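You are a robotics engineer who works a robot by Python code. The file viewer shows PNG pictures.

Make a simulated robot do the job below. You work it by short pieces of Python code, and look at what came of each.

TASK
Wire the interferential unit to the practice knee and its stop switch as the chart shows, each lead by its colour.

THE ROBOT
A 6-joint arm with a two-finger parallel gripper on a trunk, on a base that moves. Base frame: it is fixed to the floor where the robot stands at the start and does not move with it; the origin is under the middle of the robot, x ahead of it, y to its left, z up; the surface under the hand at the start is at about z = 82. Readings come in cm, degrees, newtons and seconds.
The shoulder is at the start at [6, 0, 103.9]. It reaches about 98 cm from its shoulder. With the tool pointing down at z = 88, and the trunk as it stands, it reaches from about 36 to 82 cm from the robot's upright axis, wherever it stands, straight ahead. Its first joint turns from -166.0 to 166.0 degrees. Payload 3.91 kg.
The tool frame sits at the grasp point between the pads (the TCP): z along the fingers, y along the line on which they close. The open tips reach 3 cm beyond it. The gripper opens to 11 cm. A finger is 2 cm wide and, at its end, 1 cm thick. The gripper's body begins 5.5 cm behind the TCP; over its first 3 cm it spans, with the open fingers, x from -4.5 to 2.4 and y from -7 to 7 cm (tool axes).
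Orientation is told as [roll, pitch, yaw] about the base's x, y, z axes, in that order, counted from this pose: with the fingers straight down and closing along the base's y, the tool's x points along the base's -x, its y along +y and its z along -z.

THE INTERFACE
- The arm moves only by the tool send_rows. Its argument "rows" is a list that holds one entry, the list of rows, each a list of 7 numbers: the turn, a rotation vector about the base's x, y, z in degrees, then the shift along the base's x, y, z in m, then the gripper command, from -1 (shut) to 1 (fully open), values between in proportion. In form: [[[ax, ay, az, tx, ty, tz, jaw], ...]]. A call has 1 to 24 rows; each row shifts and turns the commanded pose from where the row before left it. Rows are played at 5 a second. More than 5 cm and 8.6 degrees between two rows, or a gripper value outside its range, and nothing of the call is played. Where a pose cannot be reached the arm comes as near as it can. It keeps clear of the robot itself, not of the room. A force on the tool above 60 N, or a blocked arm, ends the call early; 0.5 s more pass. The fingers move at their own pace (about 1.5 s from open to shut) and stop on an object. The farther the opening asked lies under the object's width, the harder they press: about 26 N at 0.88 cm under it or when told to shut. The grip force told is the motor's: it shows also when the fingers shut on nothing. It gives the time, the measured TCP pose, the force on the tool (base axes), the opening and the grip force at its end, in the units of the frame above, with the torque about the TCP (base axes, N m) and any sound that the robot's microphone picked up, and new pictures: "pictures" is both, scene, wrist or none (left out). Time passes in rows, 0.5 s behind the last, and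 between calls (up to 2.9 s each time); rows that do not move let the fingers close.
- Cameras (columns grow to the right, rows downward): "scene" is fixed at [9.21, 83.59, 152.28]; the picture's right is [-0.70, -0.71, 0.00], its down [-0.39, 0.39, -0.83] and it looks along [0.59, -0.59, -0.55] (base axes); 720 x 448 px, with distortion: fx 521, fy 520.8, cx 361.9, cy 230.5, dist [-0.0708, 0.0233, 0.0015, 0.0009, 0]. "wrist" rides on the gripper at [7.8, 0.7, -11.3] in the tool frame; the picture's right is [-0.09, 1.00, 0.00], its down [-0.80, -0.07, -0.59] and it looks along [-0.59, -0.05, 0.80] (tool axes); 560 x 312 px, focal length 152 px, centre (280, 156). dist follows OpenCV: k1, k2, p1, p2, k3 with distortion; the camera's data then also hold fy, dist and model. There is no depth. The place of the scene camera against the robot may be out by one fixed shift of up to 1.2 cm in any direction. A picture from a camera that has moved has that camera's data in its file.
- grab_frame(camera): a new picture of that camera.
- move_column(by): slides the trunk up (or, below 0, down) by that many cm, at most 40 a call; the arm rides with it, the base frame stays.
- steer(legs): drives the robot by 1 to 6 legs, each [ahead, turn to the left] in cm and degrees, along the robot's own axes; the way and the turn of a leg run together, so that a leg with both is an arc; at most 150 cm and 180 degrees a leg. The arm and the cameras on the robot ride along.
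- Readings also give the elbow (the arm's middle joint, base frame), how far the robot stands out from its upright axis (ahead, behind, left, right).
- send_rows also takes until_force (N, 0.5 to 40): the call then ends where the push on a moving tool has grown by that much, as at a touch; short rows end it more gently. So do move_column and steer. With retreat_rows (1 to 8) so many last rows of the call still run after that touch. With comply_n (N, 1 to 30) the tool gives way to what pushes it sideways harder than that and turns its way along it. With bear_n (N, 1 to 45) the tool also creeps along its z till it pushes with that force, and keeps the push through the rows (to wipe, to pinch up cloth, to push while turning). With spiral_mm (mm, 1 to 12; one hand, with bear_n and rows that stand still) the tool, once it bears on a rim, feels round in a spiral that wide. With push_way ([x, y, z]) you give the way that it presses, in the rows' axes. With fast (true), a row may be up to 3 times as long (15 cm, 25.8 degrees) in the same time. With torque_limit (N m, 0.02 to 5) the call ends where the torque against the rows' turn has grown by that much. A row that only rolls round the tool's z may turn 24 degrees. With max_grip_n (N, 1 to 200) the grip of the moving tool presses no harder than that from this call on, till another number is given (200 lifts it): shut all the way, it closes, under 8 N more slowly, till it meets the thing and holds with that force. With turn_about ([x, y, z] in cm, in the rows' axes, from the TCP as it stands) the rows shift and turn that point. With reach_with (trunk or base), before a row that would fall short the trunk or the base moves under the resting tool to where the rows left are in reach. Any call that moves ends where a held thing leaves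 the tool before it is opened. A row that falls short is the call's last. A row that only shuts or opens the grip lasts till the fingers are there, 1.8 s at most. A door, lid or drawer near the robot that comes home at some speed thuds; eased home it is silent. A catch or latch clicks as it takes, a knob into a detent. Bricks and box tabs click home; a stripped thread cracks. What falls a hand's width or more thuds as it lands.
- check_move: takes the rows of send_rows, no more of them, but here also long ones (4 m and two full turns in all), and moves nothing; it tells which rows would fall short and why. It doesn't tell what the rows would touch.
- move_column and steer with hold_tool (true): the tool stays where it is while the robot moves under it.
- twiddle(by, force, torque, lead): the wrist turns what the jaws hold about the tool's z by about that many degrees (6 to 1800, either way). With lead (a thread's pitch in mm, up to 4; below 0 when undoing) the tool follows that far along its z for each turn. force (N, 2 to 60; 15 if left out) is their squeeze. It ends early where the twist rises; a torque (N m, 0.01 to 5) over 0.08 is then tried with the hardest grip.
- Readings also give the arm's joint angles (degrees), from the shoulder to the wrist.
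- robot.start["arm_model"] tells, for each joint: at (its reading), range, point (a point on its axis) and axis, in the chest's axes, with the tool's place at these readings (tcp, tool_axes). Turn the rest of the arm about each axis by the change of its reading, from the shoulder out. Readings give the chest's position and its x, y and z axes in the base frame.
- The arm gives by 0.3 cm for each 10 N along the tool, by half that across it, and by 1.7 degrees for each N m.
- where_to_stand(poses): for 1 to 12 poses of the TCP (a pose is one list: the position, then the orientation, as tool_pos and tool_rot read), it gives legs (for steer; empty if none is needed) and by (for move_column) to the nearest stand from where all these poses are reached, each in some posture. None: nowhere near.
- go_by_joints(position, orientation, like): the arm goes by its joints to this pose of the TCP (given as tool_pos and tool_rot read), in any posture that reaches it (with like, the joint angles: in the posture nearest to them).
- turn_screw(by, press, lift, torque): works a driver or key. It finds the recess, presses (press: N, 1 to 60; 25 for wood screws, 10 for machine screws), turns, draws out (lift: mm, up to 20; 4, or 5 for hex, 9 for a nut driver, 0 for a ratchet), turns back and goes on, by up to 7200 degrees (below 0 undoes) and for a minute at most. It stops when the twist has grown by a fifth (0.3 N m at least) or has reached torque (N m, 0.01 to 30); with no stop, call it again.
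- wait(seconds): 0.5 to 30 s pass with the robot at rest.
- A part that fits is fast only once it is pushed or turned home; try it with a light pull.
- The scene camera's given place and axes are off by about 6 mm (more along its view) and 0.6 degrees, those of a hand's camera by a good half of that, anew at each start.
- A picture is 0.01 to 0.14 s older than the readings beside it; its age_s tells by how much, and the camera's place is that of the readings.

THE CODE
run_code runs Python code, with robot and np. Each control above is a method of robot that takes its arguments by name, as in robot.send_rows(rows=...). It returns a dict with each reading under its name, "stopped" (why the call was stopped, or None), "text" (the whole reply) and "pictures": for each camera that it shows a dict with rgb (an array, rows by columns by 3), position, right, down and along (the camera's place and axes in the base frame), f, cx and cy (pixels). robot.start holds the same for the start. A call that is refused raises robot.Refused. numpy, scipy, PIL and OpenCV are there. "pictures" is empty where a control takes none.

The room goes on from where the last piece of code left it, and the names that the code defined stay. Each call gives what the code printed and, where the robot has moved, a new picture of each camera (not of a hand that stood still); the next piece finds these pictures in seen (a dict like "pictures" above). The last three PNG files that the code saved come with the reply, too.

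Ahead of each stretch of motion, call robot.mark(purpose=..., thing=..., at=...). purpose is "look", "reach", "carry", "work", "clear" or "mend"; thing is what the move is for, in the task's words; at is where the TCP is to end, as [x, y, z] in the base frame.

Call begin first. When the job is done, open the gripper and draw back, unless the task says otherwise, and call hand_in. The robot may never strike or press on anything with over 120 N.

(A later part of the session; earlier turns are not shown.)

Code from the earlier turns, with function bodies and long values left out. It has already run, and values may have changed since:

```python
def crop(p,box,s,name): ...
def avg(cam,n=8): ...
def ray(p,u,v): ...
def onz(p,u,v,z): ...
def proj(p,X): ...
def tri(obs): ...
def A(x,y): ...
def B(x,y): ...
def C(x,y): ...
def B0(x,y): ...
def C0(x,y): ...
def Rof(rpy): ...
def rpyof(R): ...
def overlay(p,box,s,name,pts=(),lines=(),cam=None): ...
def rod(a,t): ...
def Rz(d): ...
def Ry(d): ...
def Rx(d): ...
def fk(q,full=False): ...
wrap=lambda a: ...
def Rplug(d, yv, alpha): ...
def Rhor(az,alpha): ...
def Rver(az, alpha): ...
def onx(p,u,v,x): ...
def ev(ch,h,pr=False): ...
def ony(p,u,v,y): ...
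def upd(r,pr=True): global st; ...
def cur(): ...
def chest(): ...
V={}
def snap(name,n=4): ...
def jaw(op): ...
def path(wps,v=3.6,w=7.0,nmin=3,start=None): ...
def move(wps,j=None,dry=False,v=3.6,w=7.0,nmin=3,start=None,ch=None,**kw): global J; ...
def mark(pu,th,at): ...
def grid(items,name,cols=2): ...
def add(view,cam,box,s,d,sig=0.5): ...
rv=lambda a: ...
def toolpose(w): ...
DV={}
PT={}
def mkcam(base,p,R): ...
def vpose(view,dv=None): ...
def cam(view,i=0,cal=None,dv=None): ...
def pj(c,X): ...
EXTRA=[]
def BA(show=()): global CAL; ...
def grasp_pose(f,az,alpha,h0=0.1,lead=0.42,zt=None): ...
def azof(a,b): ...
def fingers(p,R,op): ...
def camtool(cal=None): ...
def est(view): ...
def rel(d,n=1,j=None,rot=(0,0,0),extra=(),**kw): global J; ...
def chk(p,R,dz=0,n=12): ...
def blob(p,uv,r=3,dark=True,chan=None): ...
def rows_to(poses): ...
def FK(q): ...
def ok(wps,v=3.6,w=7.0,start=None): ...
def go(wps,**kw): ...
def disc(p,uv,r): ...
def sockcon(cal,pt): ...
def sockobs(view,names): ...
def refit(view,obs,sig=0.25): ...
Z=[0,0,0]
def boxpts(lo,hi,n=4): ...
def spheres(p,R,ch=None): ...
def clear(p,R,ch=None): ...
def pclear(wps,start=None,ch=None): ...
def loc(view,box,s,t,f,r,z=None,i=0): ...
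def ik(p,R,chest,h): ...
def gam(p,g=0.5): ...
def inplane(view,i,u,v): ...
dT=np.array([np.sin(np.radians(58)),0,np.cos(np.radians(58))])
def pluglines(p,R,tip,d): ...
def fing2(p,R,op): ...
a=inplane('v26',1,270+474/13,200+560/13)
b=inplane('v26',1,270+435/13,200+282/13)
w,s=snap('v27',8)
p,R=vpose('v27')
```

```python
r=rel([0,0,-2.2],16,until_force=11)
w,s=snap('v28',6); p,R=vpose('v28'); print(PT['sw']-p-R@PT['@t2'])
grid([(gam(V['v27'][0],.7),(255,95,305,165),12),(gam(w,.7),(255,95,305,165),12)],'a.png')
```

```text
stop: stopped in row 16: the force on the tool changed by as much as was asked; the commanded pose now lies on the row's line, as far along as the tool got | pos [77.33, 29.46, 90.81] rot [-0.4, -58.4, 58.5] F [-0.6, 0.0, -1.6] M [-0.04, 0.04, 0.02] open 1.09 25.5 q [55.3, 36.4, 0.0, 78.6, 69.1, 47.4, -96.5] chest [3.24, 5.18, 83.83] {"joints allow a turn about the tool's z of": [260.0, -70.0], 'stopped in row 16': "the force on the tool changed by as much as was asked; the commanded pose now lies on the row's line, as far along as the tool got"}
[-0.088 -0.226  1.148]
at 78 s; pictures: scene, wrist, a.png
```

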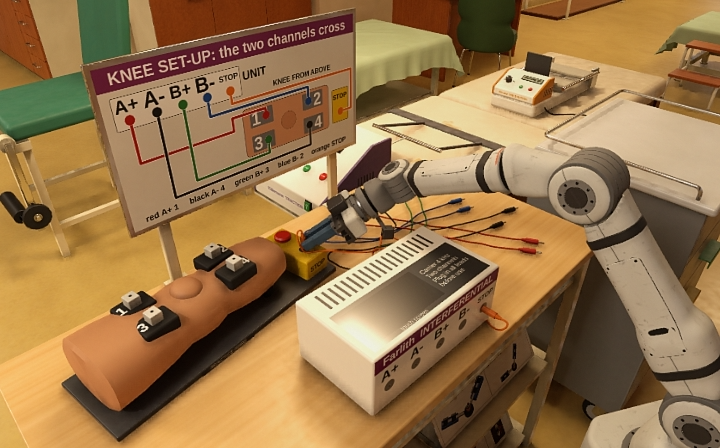

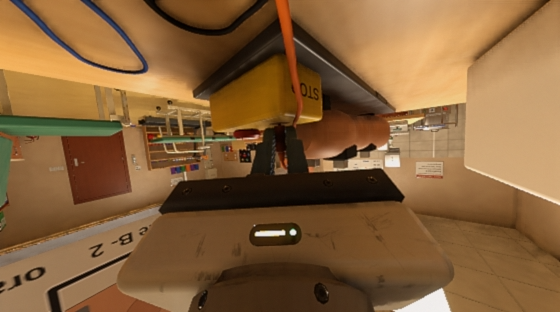

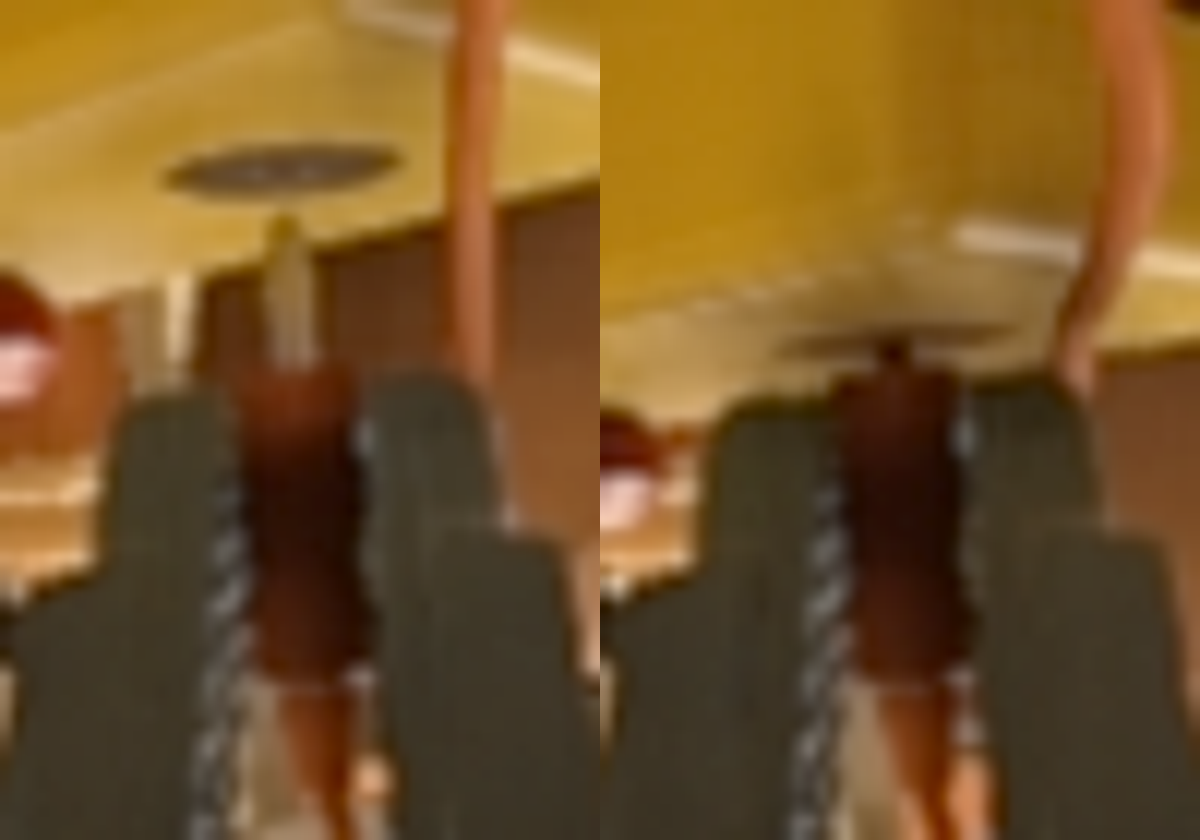

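```python
r=rel([0,0,-0.55],4,extra=[Z]*3)
w,s=snap('v29',6); p,R=vpose('v29'); print(PT['sw']-p-R@PT['@t2'])
F=np.array(r['mean force']); M=np.array(r['moment'])-np.cross(R@PT['@t2']/100,F); print('F',Rz(-58)@F,'M about tip',Rz(-58)@M)
grid([(gam(V['v28'][0],.7),(255,95,305,165),12),(gam(w,.7),(255,95,305,165),12)],'a.png')
crop(gam(s,.7),(288,220,333,264),20,'b.png')
```

```text
stop: None | pos [77.31, 29.45, 90.8] rot [-0.4, -58.6, 58.3] F [2.3, 2.3, 7.4] M [0.22, -0.21, -0.05] open 1.09 26.5 q [55.3, 36.5, 0.0, 78.7, 69.5, 47.3, -96.8] chest [3.19, 5.18, 83.85] {'mean force': [2.19, 1.76, 7.14], "joints allow a turn about the tool's z of": [270.0, -70.0]}
[-0.086 -0.165  1.13 ]
F [ 2.653 -0.925  7.14 ] M about tip [-0.022 -0.007 -0.027]
at 80 s; pictures: scene, wrist, a.png, b.png
```

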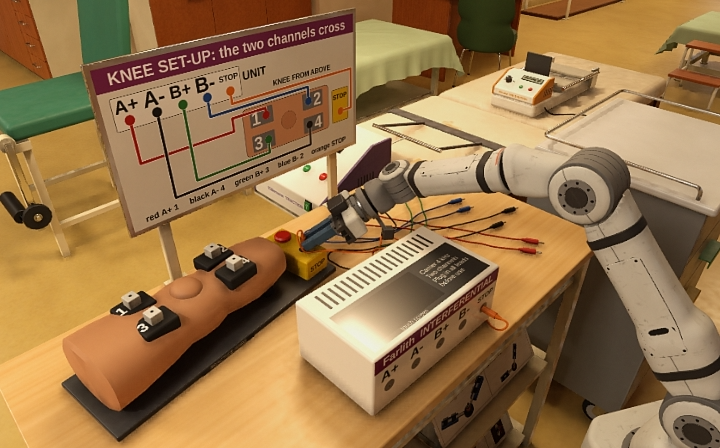

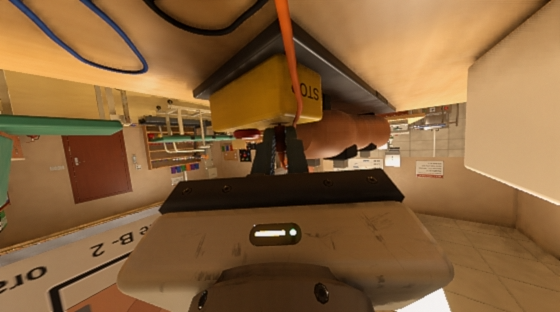

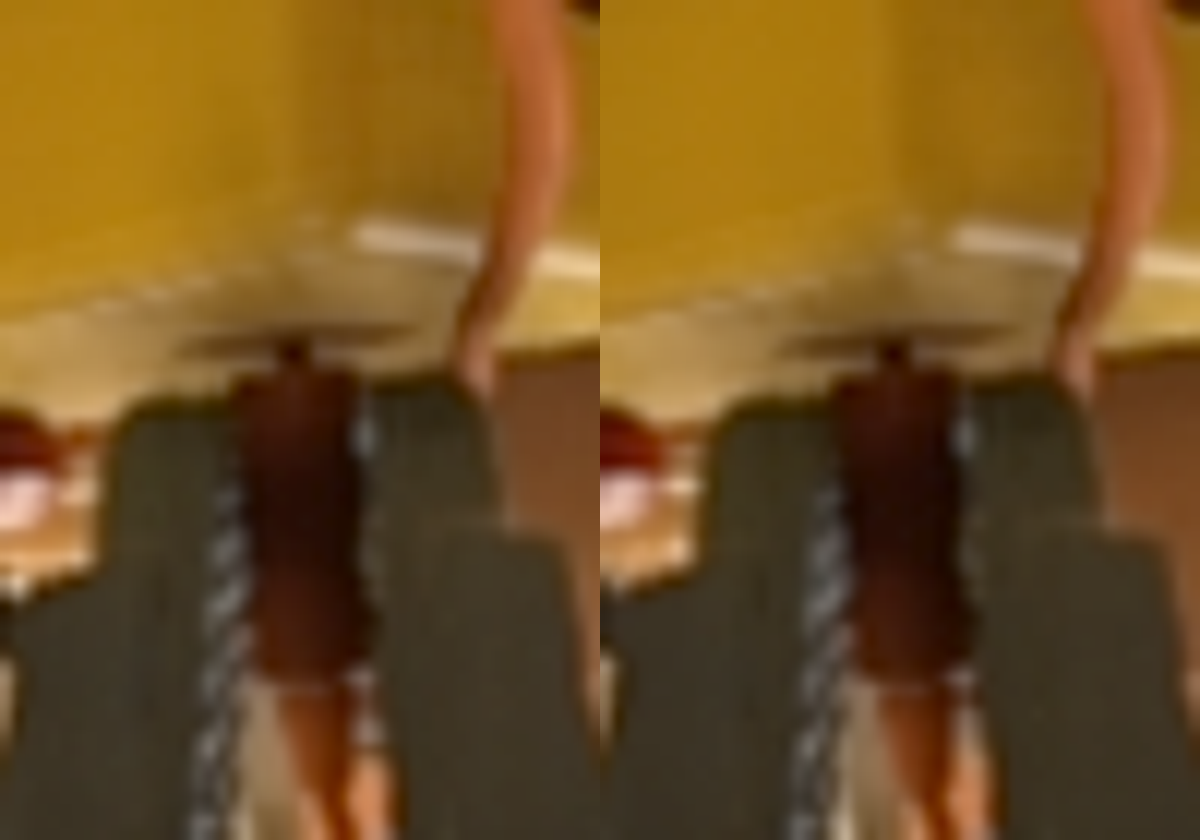

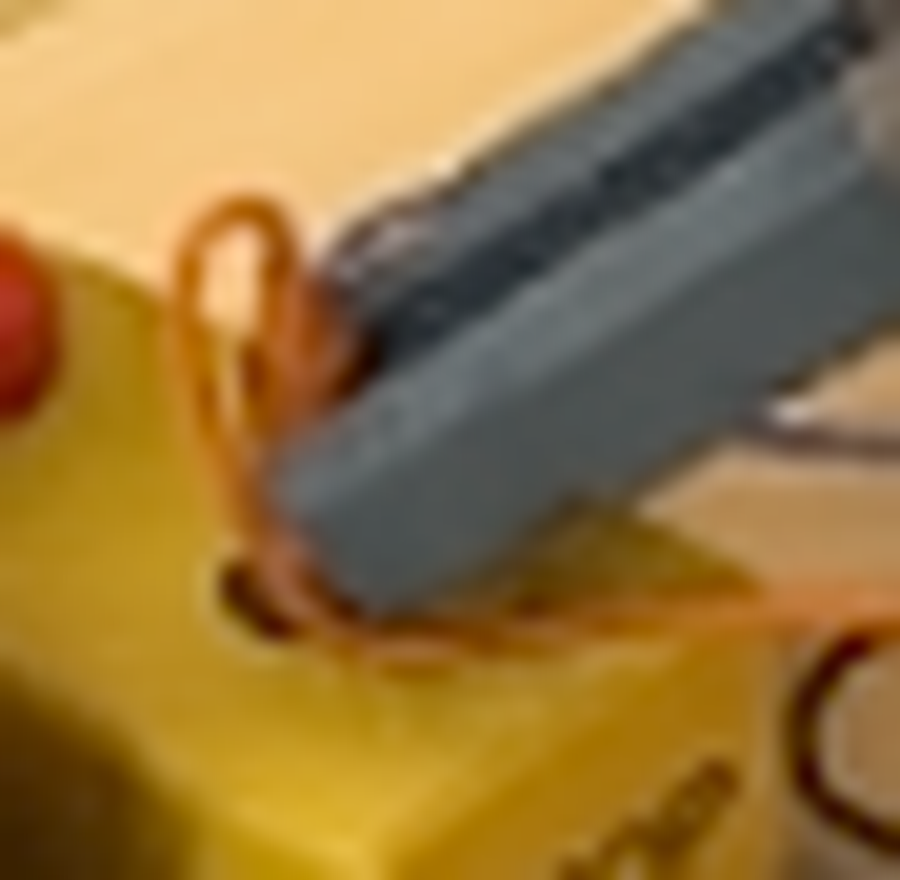

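```python
r=rel(Rz(58)@[0.2,-0.02,-0.55],4,extra=[Z]*3)
w,s=snap('v30',6); p,R=vpose('v30'); print(PT['sw']-p-R@PT['@t2'])
F=np.array(r['mean force']); M=np.array(r['moment'])-np.cross(R@PT['@t2']/100,F); print('F',Rz(-58)@F,'M about tip',Rz(-58)@M)
grid([(gam(V['v28'][0],.7),(255,95,305,165),12),(gam(w,.7),(255,95,305,165),12)],'a.png')
```

```text
stop: None | pos [77.19, 29.34, 90.6] rot [-0.3, -58.8, 58.2] F [-0.4, -0.2, 14.1] M [0.31, -0.09, -0.03] open 1.09 25.7 q [55.3, 36.7, 0.0, 78.8, 70.0, 47.3, -97.3] chest [3.06, 5.02, 83.79] {'mean force': [-0.7, -0.11, 13.67], "joints allow a turn about the tool's z of": [270.0, -70.0], 'heard': 'snap'}
[ 0.019 -0.154  1.291]
F [-0.464  0.535 13.67 ] M about tip [ 0.07   0.025 -0.044]
at 81 s; pictures: scene, wrist, a.png
```

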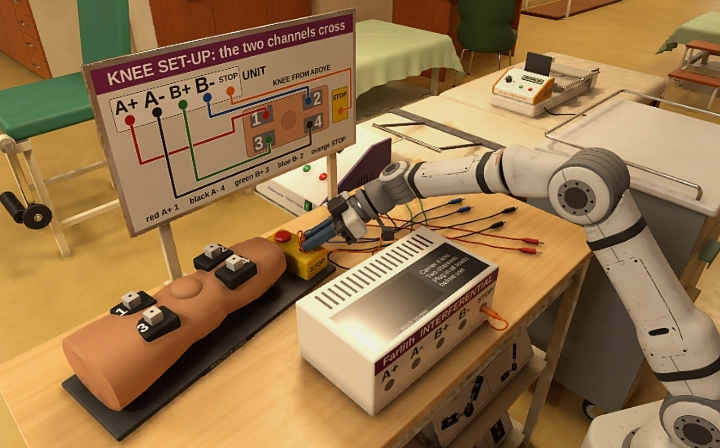

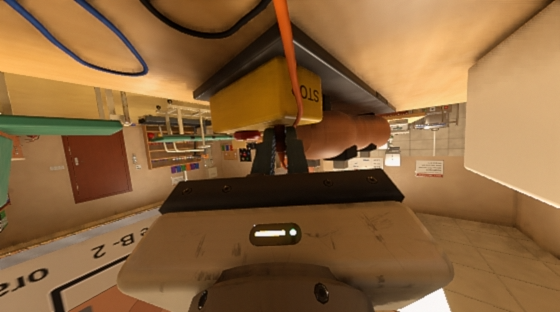

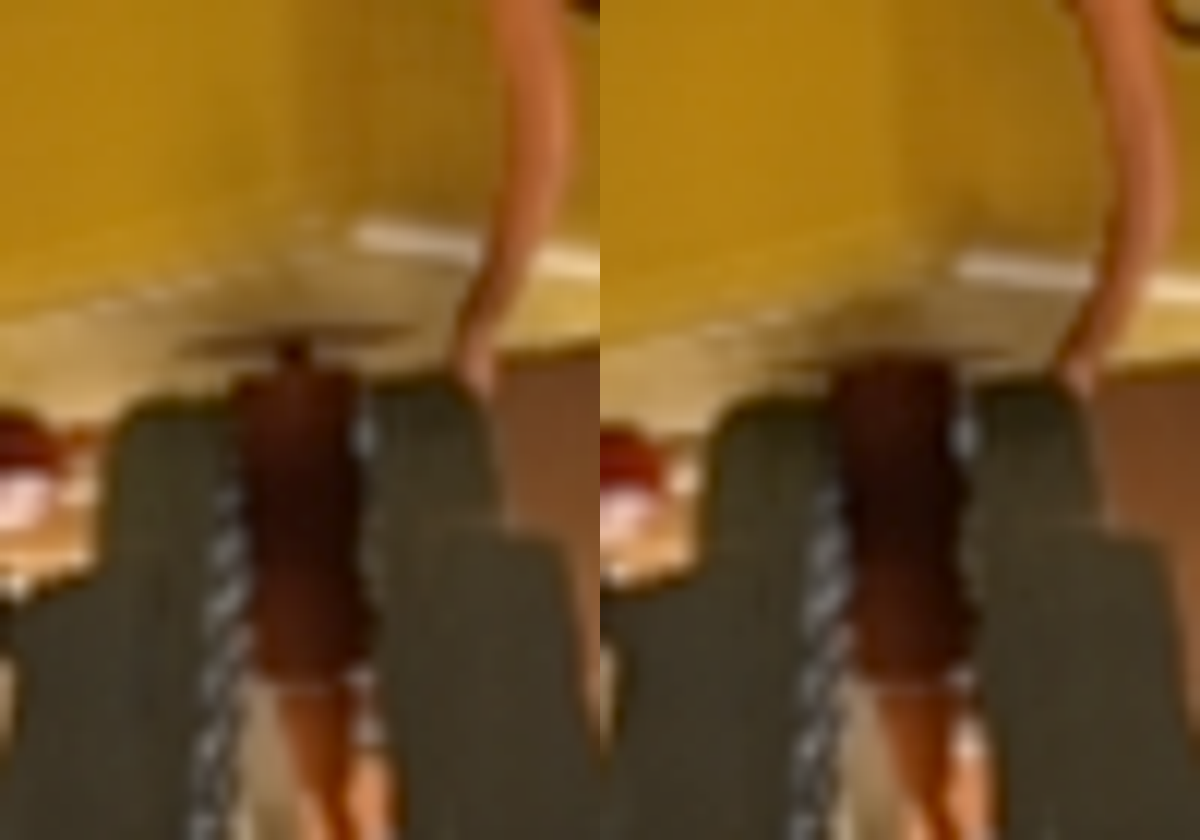

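```python
r=rel(Rz(58)@[-0.08,0,0.93],4,extra=[Z]*3)
w,s=snap('v31',4); p,R=vpose('v31'); print(PT['sw']-p-R@PT['@t2'])
grid([(gam(V['v30'][0],.7),(255,95,305,165),12),(gam(w,.7),(255,95,305,165),12)],'a.png')
crop(s,(300,170,560,290),5,'b.png')
```

```text
stop: None | pos [77.24, 29.39, 90.64] rot [0.3, -57.7, 57.9] F [0.2, -0.6, -1.8] M [0.04, 0.13, 0.0] open 1.09 26.5 q [55.2, 36.6, 0.0, 78.2, 68.1, 47.5, -95.4] chest [3.16, 5.09, 83.82] {'mean force': [-0.03, -0.35, -1.52], "joints allow a turn about the tool's z of": [260.0, -70.0]}
[ 0.001 -0.194  1.281]
at 83 s; pictures: scene, wrist, a.png, b.png
```

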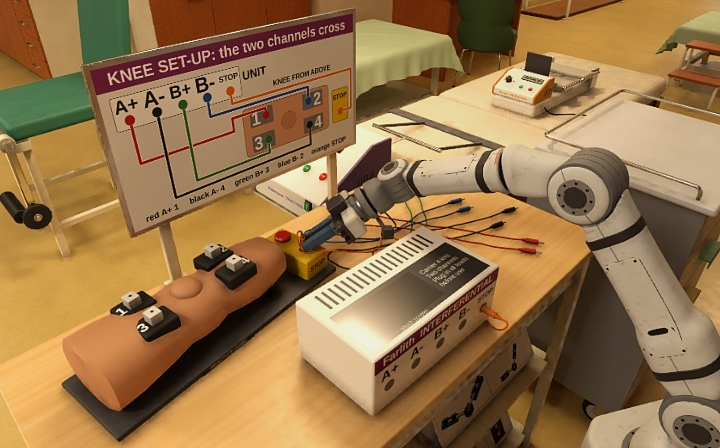

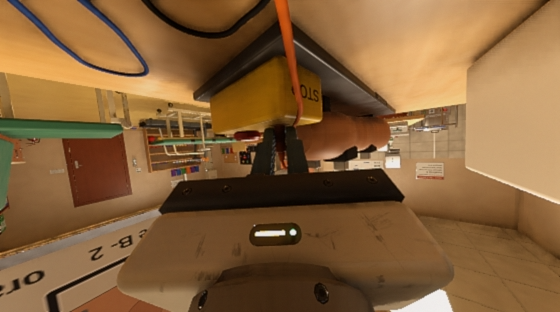

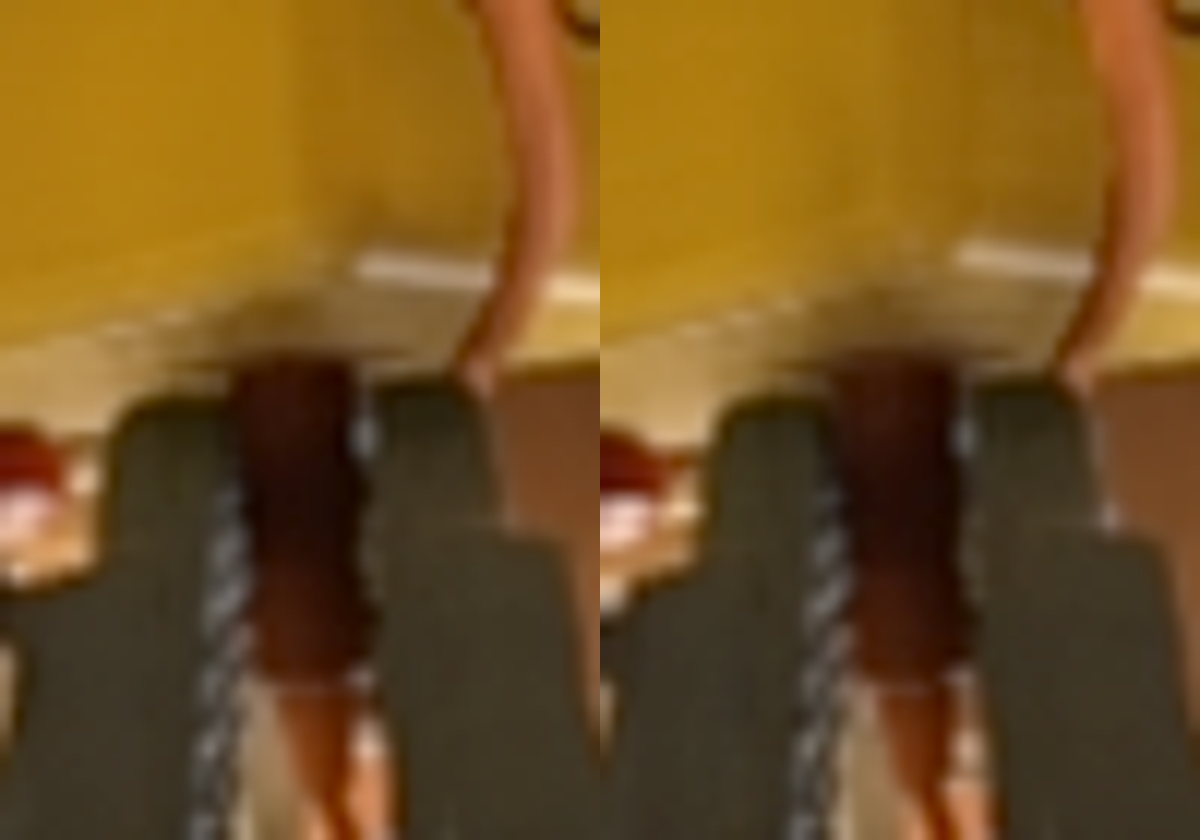

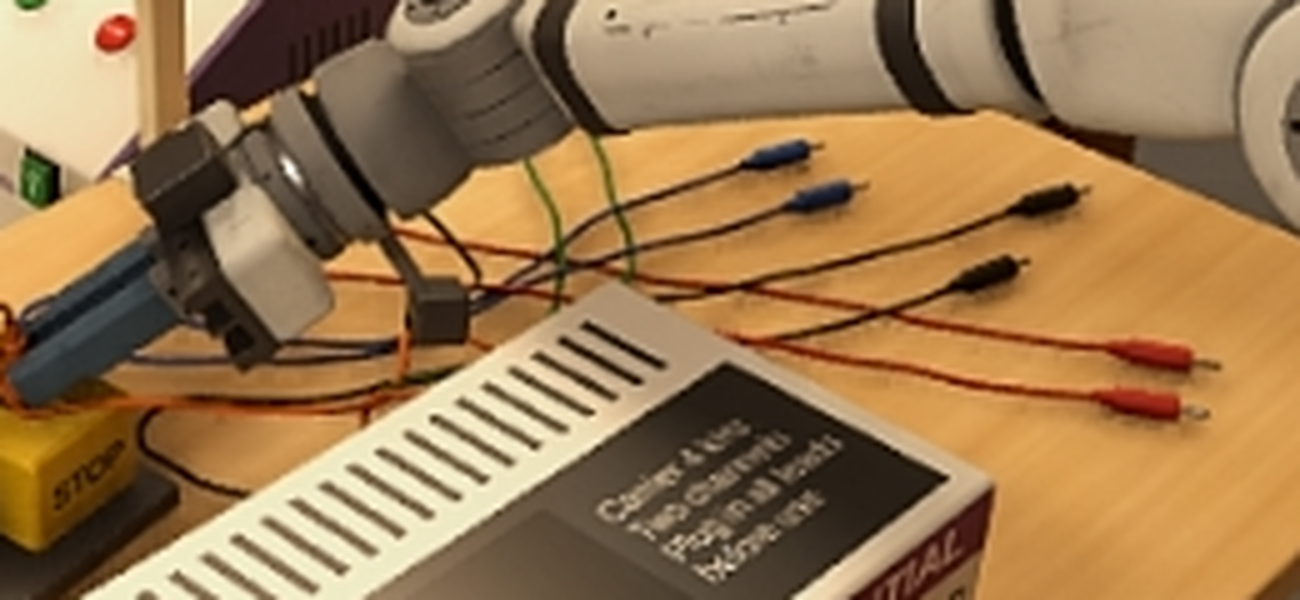

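```python
p,R=cur(); mark('clear','orange plug in the stop switch',p-4*R[:,2])
r=rel([0,0,0],1,j=jaw(2.3))
p,R=cur(); mark('reach','blue lead, plug for the unit',[68,-11,85])
wps=[(p-3.5*R[:,2]+[0,0,1],R),([72,17,101],Rof([0,-35,35])),([69,-1,99],Rof([0,0,-45]))]; print(pclear(wps))
go(wps,v=3,j=jaw(2.6)); w,s=snap('v32',10)
crop(w,(160,0,480,190),4,'a.png'); crop(s,(270,170,560,290),5,'b.png'); crop(w,(290,20,430,140),10,'c.png')
```

```text
stop: None | pos [77.22, 29.46, 90.77] rot [0.3, -57.7, 57.9] F [-0.7, -0.6, 0.0] M [-0.01, 0.0, -0.01] open 2.27 0.1 q [55.2, 36.6, 0.0, 78.1, 68.0, 47.5, -95.2] chest [3.14, 5.09, 83.83] {'mean force': [0.02, -0.57, -0.92], "joints allow a turn about the tool's z of": [260.0, -70.0]}
{'unit': (2.8, 'cam'), 'table': (5.6, 'cam'), 'switch': (4.6, 'body'), 'knee': (5.7, 'body')}
rows 21 min margin 12.8
stop: None | pos [69.1, -0.95, 98.85] rot [-0.1, -0.6, -44.7] F [0.5, -0.1, -0.8] M [-0.04, -0.02, 0.03] open 2.57 0.1 q [69.3, 36.9, 0.0, 49.9, -0.4, 92.9, 34.8] chest [3.15, 5.09, 83.83] {"joints allow a turn about the tool's z of": [130.0, -200.0]}
err [ 0.1   0.05 -0.15] [-0.494 -0.355  0.299]
at 88 s; pictures: scene, wrist, a.png, b.png, c.png
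```

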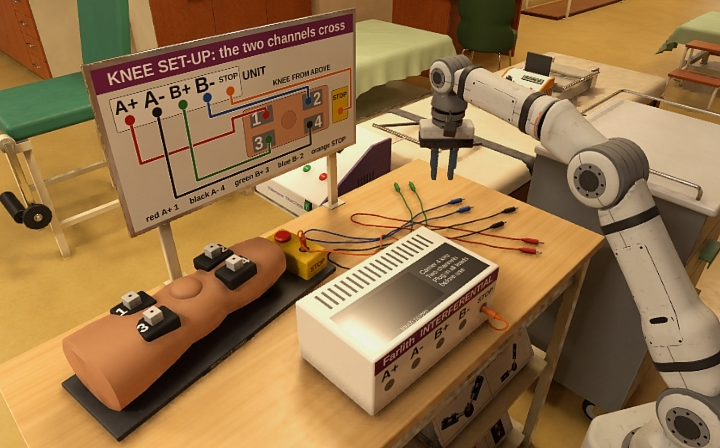

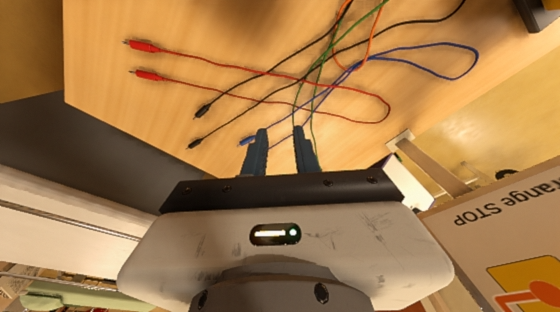

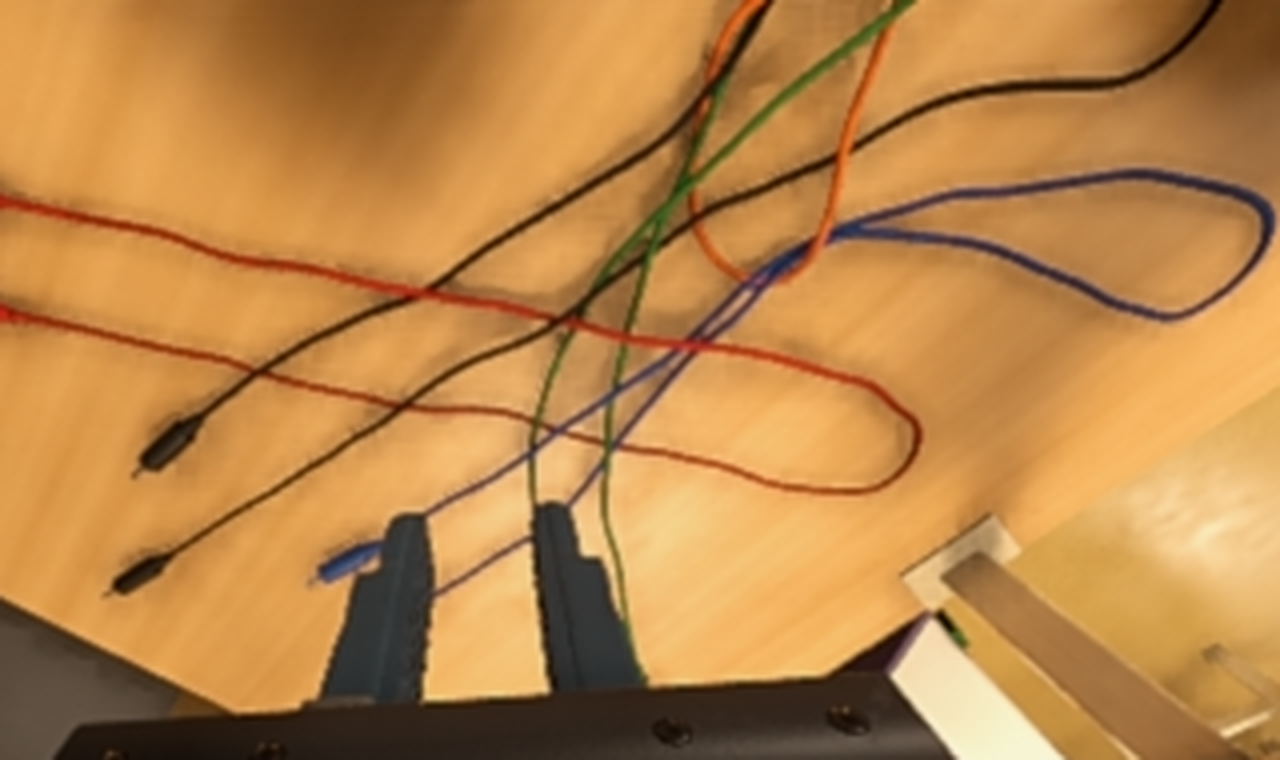

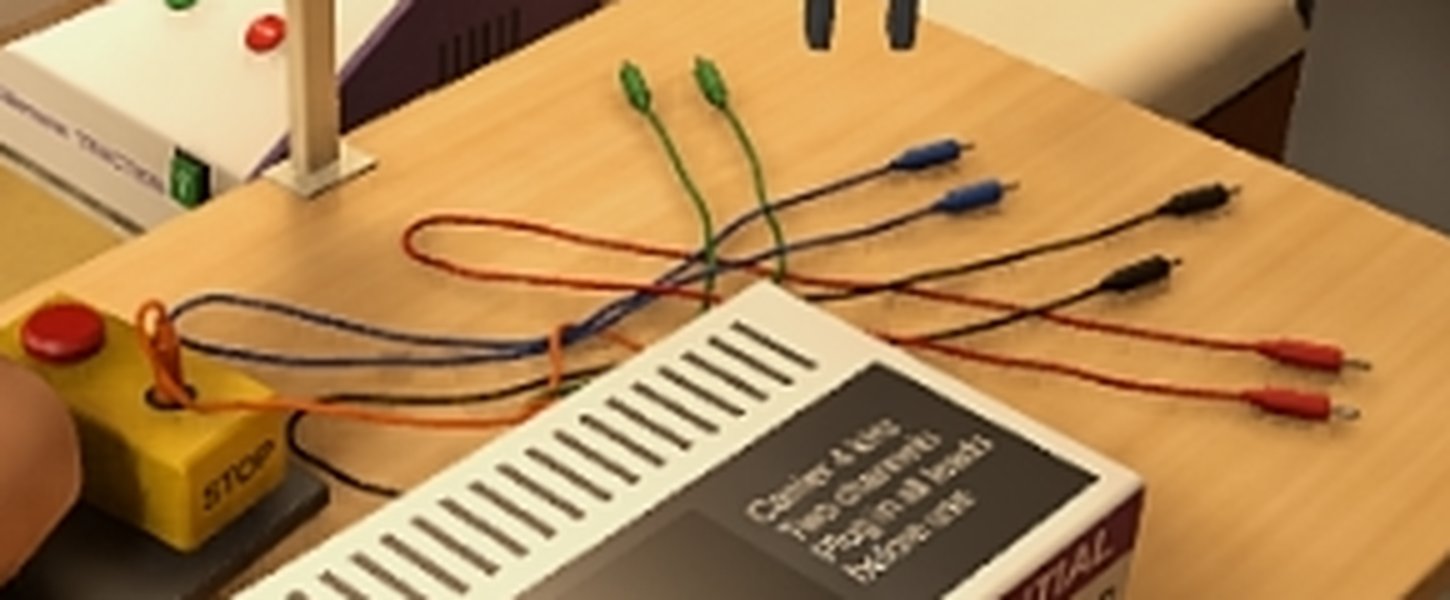

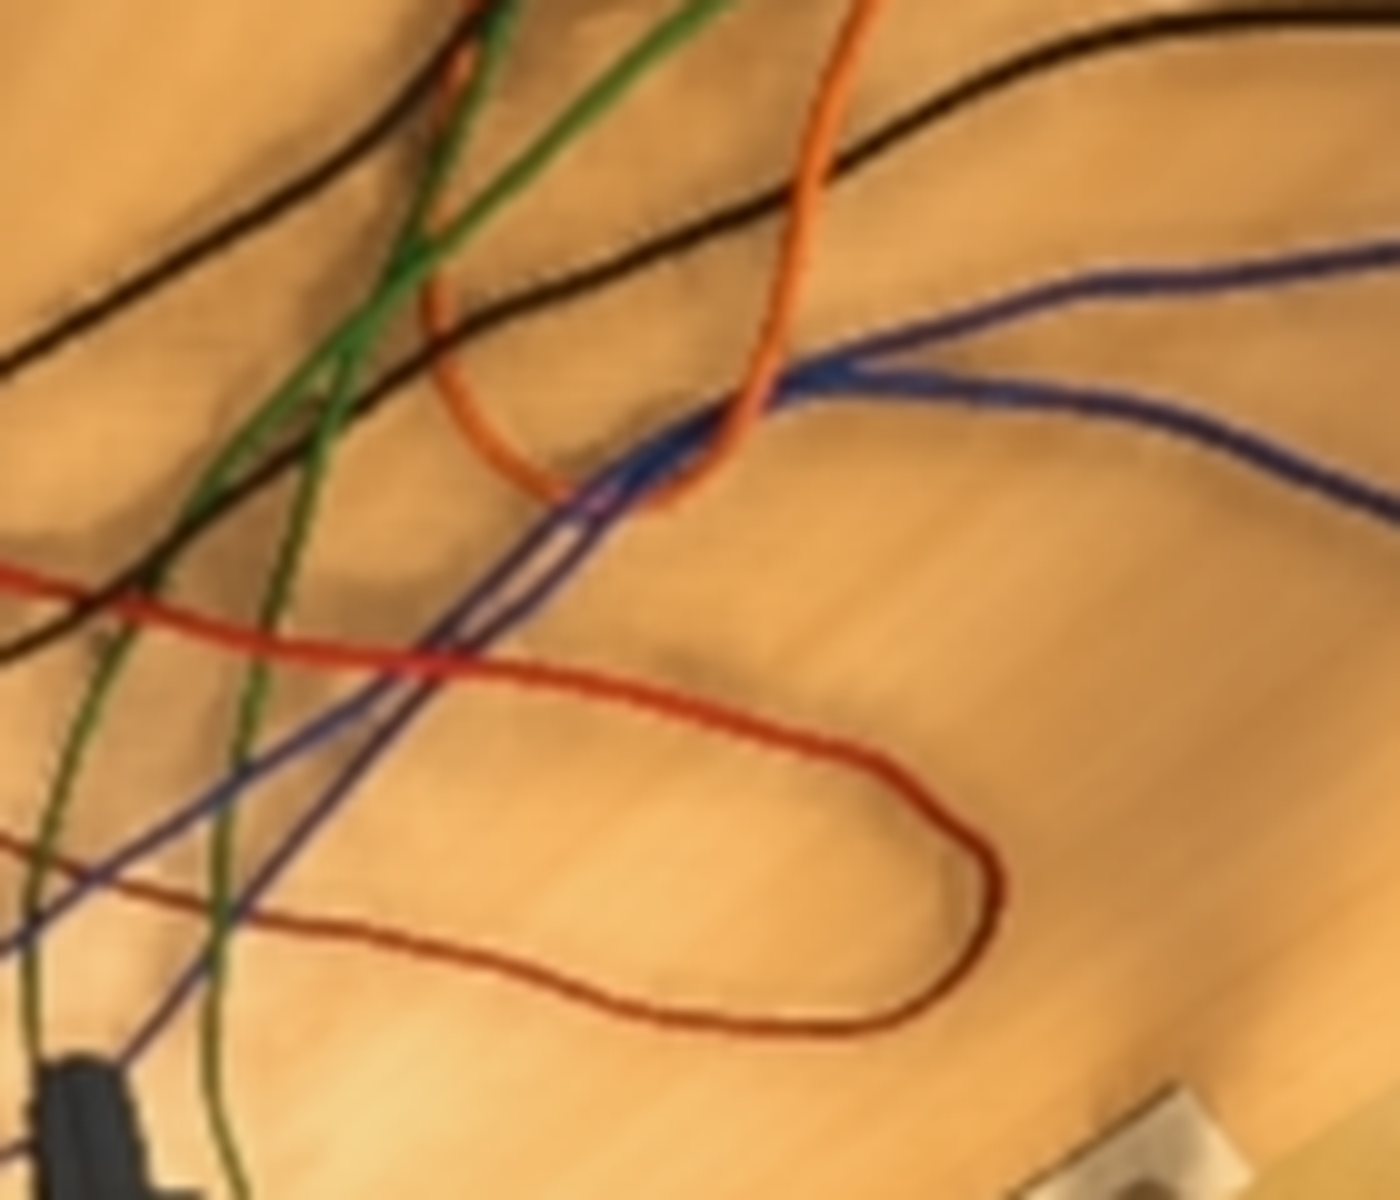

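```python
ZP=82.53
t,f,r_,az=loc('v32',(270,170),5,(1020,184),(1001,189),(936,207),i=1)
p,R=grasp_pose(f,az,-70,h0=0,lead=0.25); print(clear(p,R))
mark('reach','blue lead, plug for the unit',p)
def pre(view,p,R,vias=(),hgt=2.2,op=2.6,start=None,pts=(),**kw):
    wps=list(vias)+[(p+[0,0,hgt],R)]; print(pclear(wps))
    go(wps,start=start,j=jaw(op),**kw); w,s=snap(view,5)
    overlay(w,(235,75,325,165),12,'a.png',pts=pts,cam=cam(view))
pre('v33',p,R,start=est('v32'),pts=[t,f,r_],v=3)
```

```text
t,f,r [ 68.327 -15.121  82.53 ] [ 68.718 -14.029  82.53 ] [ 69.986 -10.279  82.53 ] az -108.91581432048137 len 1.1603745477529728 5.118279239947942
{}
{}
rows 12 min margin 13.3
stop: None | pos [69.5, -12.01, 87.43] rot [-0.1, -19.4, -109.0] F [0.3, -0.5, 0.6] M [0.02, -0.02, 0.02] open 2.57 0.0 q [72.9, 43.7, 0.0, 57.3, -19.5, 81.5, 98.7] chest [3.15, 5.07, 83.83] {"joints allow a turn about the tool's z of": [70.0, -270.0]}
err [ 0.064 -0.077  0.099] [ 0.598 -0.106 -0.118]
at 91 s; pictures: scene, wrist, a.png
```

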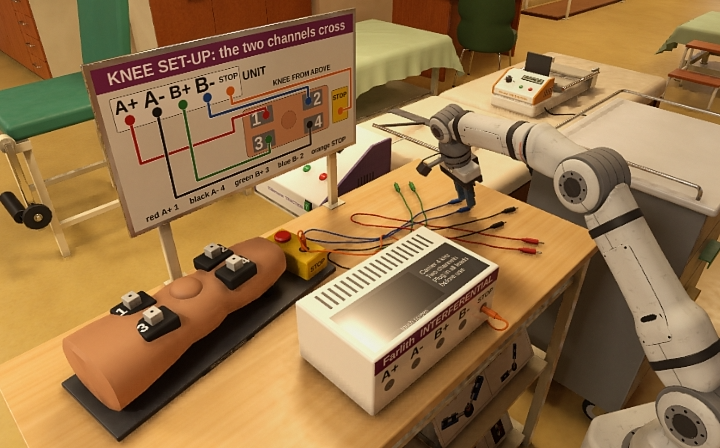

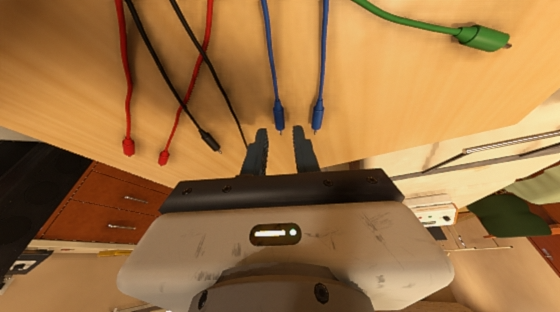

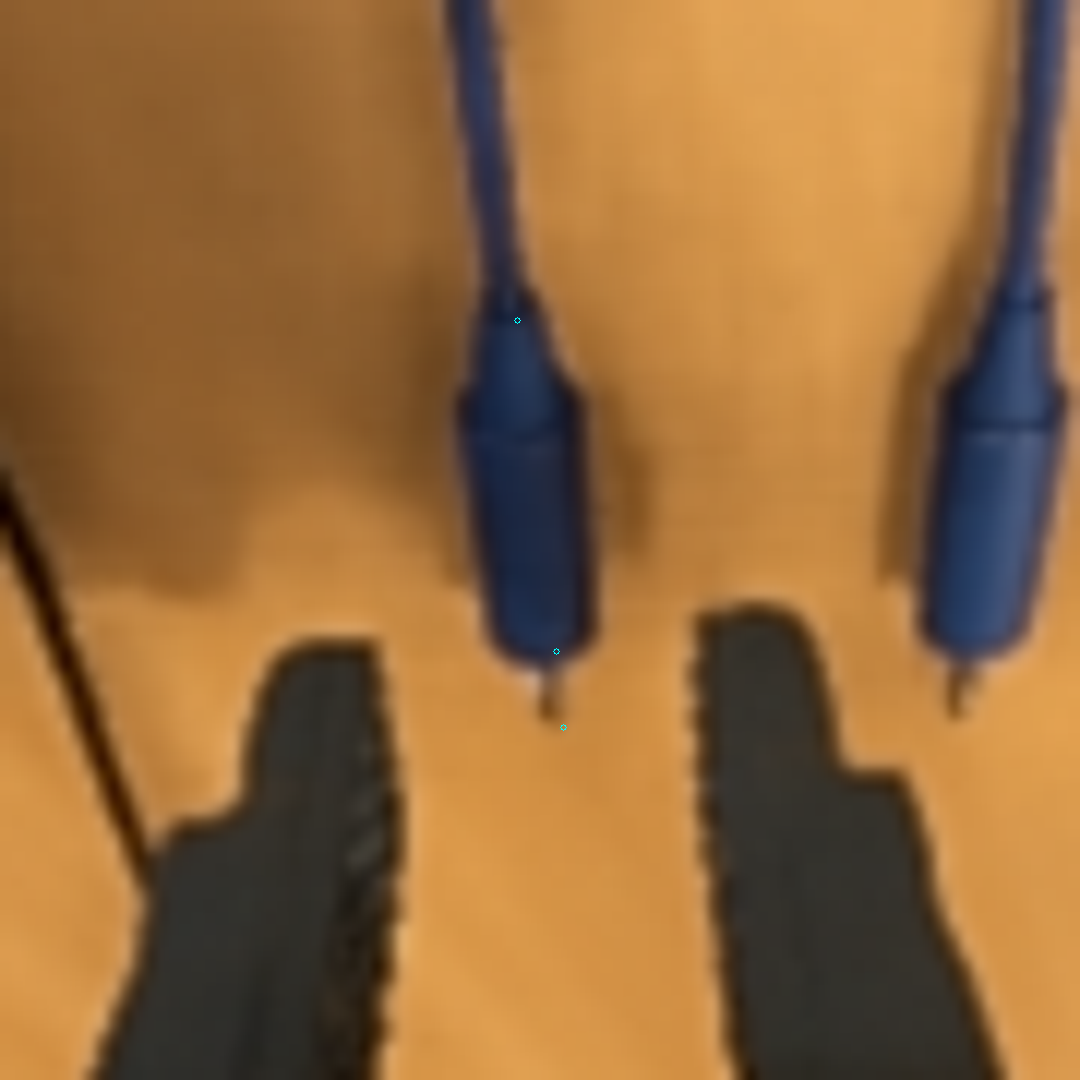

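```python
t,f,r_,az=loc('v33',(235,75),12,(551,721),(543,630),(521,400))
def grab(view,f,az,alpha,name,thing,to,lead=0.25,zt=None):
    p,R=grasp_pose(f,az,alpha,h0=0.0,lead=lead,zt=zt)
    move([(p+[0,0,0.35],R)],start=est(view),v=1.0)
    r=rel([0,0,-0.75],7,until_force=2.5,extra=[[0,0,0.04]],retreat_rows=1); print('aim',p)
    if abs(r['tool_pos'][2]-p[2])>0.25: snap(name+'x'); raise RuntimeError('height off')
    rel([0,0,0],1,j=-1); wa,sa=snap(name+'a',4)
    mark('carry',thing,to)
    rel([0,0,1.5],4); wb,sb=snap(name+'b',6)
    grid([(gam(wa,.7),(250,95,310,170),10),(gam(wb,.7),(250,95,310,170),10)],'a.png')
    u,v=pj(cam(name+'b',1),f+[0,0,1.5]).round().astype(int); box=(u-30,v-25,u+30,v+25); print('scene box',box); crop(sb,box,16,'b.png')
grab('v33',f,az,-70,'g3','blue lead, plug for the unit',[39,25.3,89.5])
```

```text
t,f,r [ 68.25  -14.981  82.53 ] [ 68.72  -13.702  82.53 ] [ 69.682 -11.04   82.53 ] az -109.969564987986 len 1.362523629049936 4.193237201638381
rows 4 min margin 18.8
stop: None | pos [69.48, -11.64, 85.44] rot [0.1, -20.1, -110.0] F [0.0, 0.5, 0.0] M [-0.05, 0.0, 0.0] open 2.57 0.1 q [72.4, 44.2, 0.0, 59.6, -20.3, 79.3, 101.3] chest [3.15, 5.08, 83.83] {"joints allow a turn about the tool's z of": [70.0, -270.0]}
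err [ 0.003 -0.02  -0.041] [-0.126 -0.054  0.004]
stop: None | pos [69.49, -11.62, 85.2] rot [0.1, -20.1, -110.0] F [-0.3, -0.2, -0.5] M [0.0, 0.04, 0.02] open 2.57 0.2 q [72.4, 44.3, 0.0, 59.8, -20.3, 79.0, 101.4] chest [3.14, 5.09, 83.83] {"joints allow a turn about the tool's z of": [70.0, -270.0], 'a touch in row 6; it went on from row 8': ''}
aim [ 69.477 -11.62   85.131]
stop: None | pos [69.49, -11.61, 85.2] rot [0.1, -20.1, -110.0] F [0.0, 0.6, 0.8] M [0.01, 0.02, 0.03] open 1.08 25.5 q [72.4, 44.3, 0.0, 59.8, -20.3, 79.0, 101.4] chest [3.14, 5.09, 83.83] {'mean force': [-0.32, -0.04, 0.46], "joints allow a turn about the tool's z of": [70.0, -270.0]}
stop: None | pos [69.45, -11.7, 86.75] rot [0.1, -20.1, -110.0] F [-0.6, 0.0, 0.1] M [0.01, 0.0, 0.05] open 1.08 26.2 q [72.4, 43.9, 0.0, 58.1, -20.2, 80.9, 100.6] chest [3.15, 5.09, 83.83] {"joints allow a turn about the tool's z of": [70.0, -270.0]}
scene box (np.int64(440), np.int64(178), np.int64(500), np.int64(228))
at 96 s; pictures: scene, wrist, a.png, b.png
```

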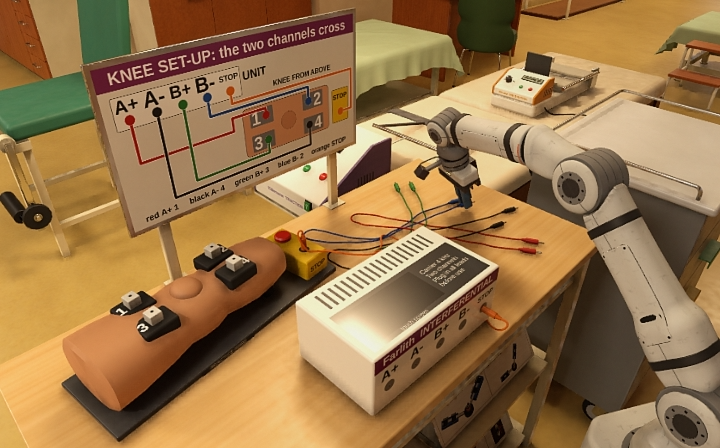

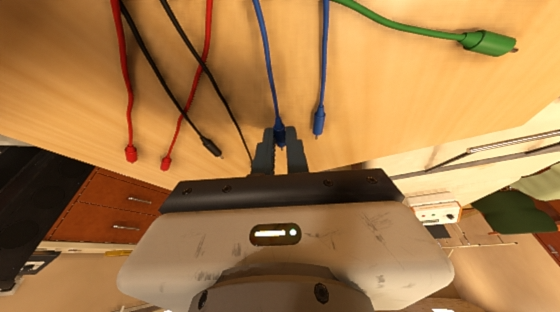

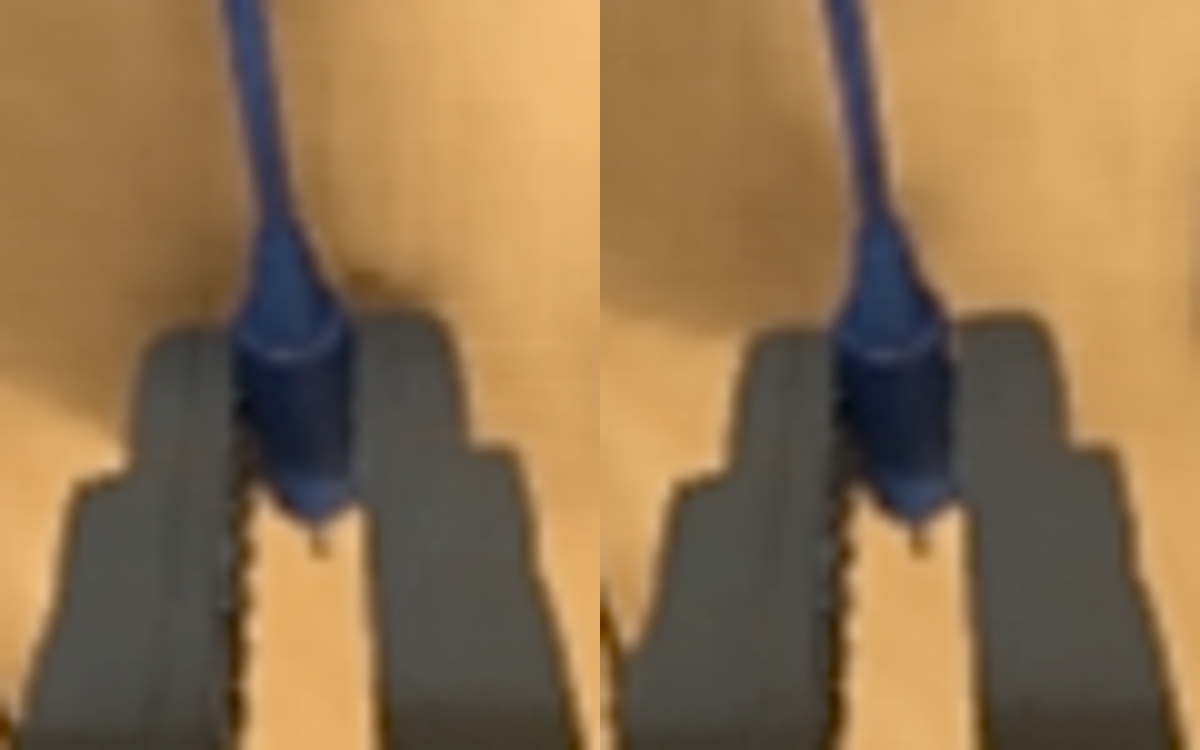

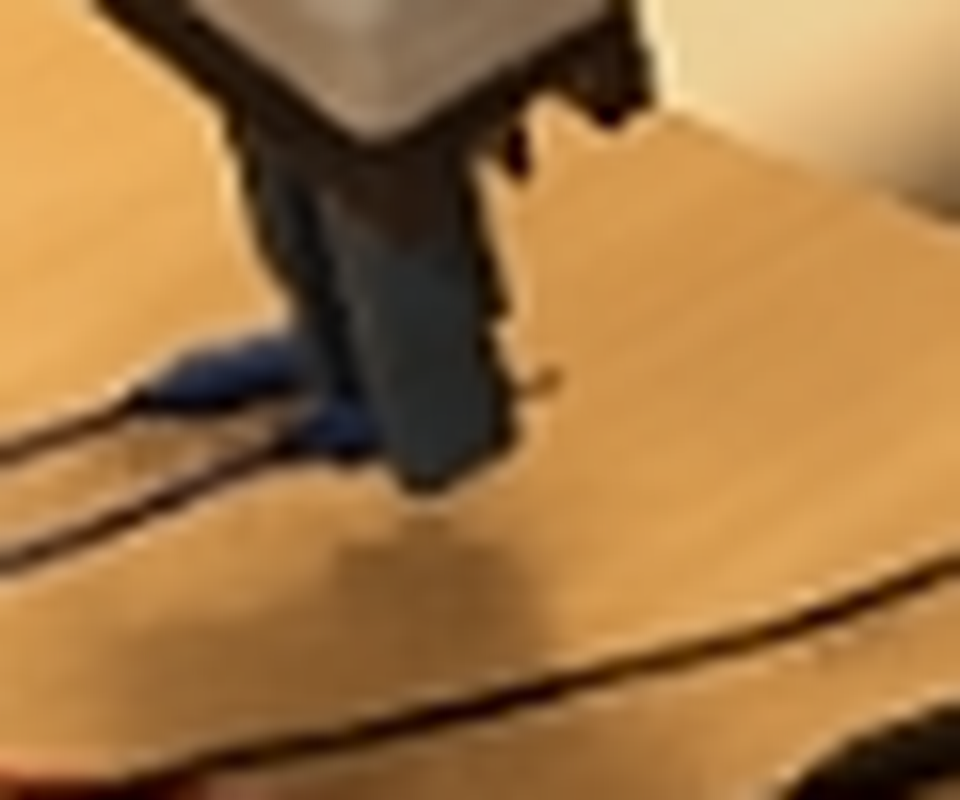

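```python
def tipfrom(name,uv,z=None):
    p,R=vpose(name+'a'); t=R.T@(onz(cam(name+'a'),*uv,ZP if z is None else z)-p); print('tip',t); return t
tip=tipfrom('g3',(282.0,150.9)); print(inplane('g3b',1,440+563/16,178+375/16))
p_,R_=est('g3b')
wps=[([66,-16,92],Rhor(-108,-70)),([58,-20,98],Rhor(-100,-70)),([42,-5,101],Rhor(-60,-70))]; print(pclear(wps))
go(wps,start=est('g3b'),v=2.2,w=5); w,s=snap('v34',4)
crop(s,(270,150,590,300),4,'b.png')
```

```text
tip [-2.583 -0.056  3.778]
[-2.515  0.     3.666]
{}
rows 21 min margin 12.2
stop: None | pos [42.26, -4.88, 100.98] rot [0.2, -20.0, -60.2] F [0.1, -0.4, 0.3] M [-0.01, -0.01, 0.01] open 1.08 26.4 q [75.1, -10.3, 0.0, 111.7, -15.3, 64.7, 49.3] chest [3.13, 5.09, 83.83] {"joints allow a turn about the tool's z of": [120.0, -220.0]}
err [ 0.26  0.12 -0.02] [ 0.094 -0.163 -0.132]
at 101 s; pictures: scene, wrist, b.png
```

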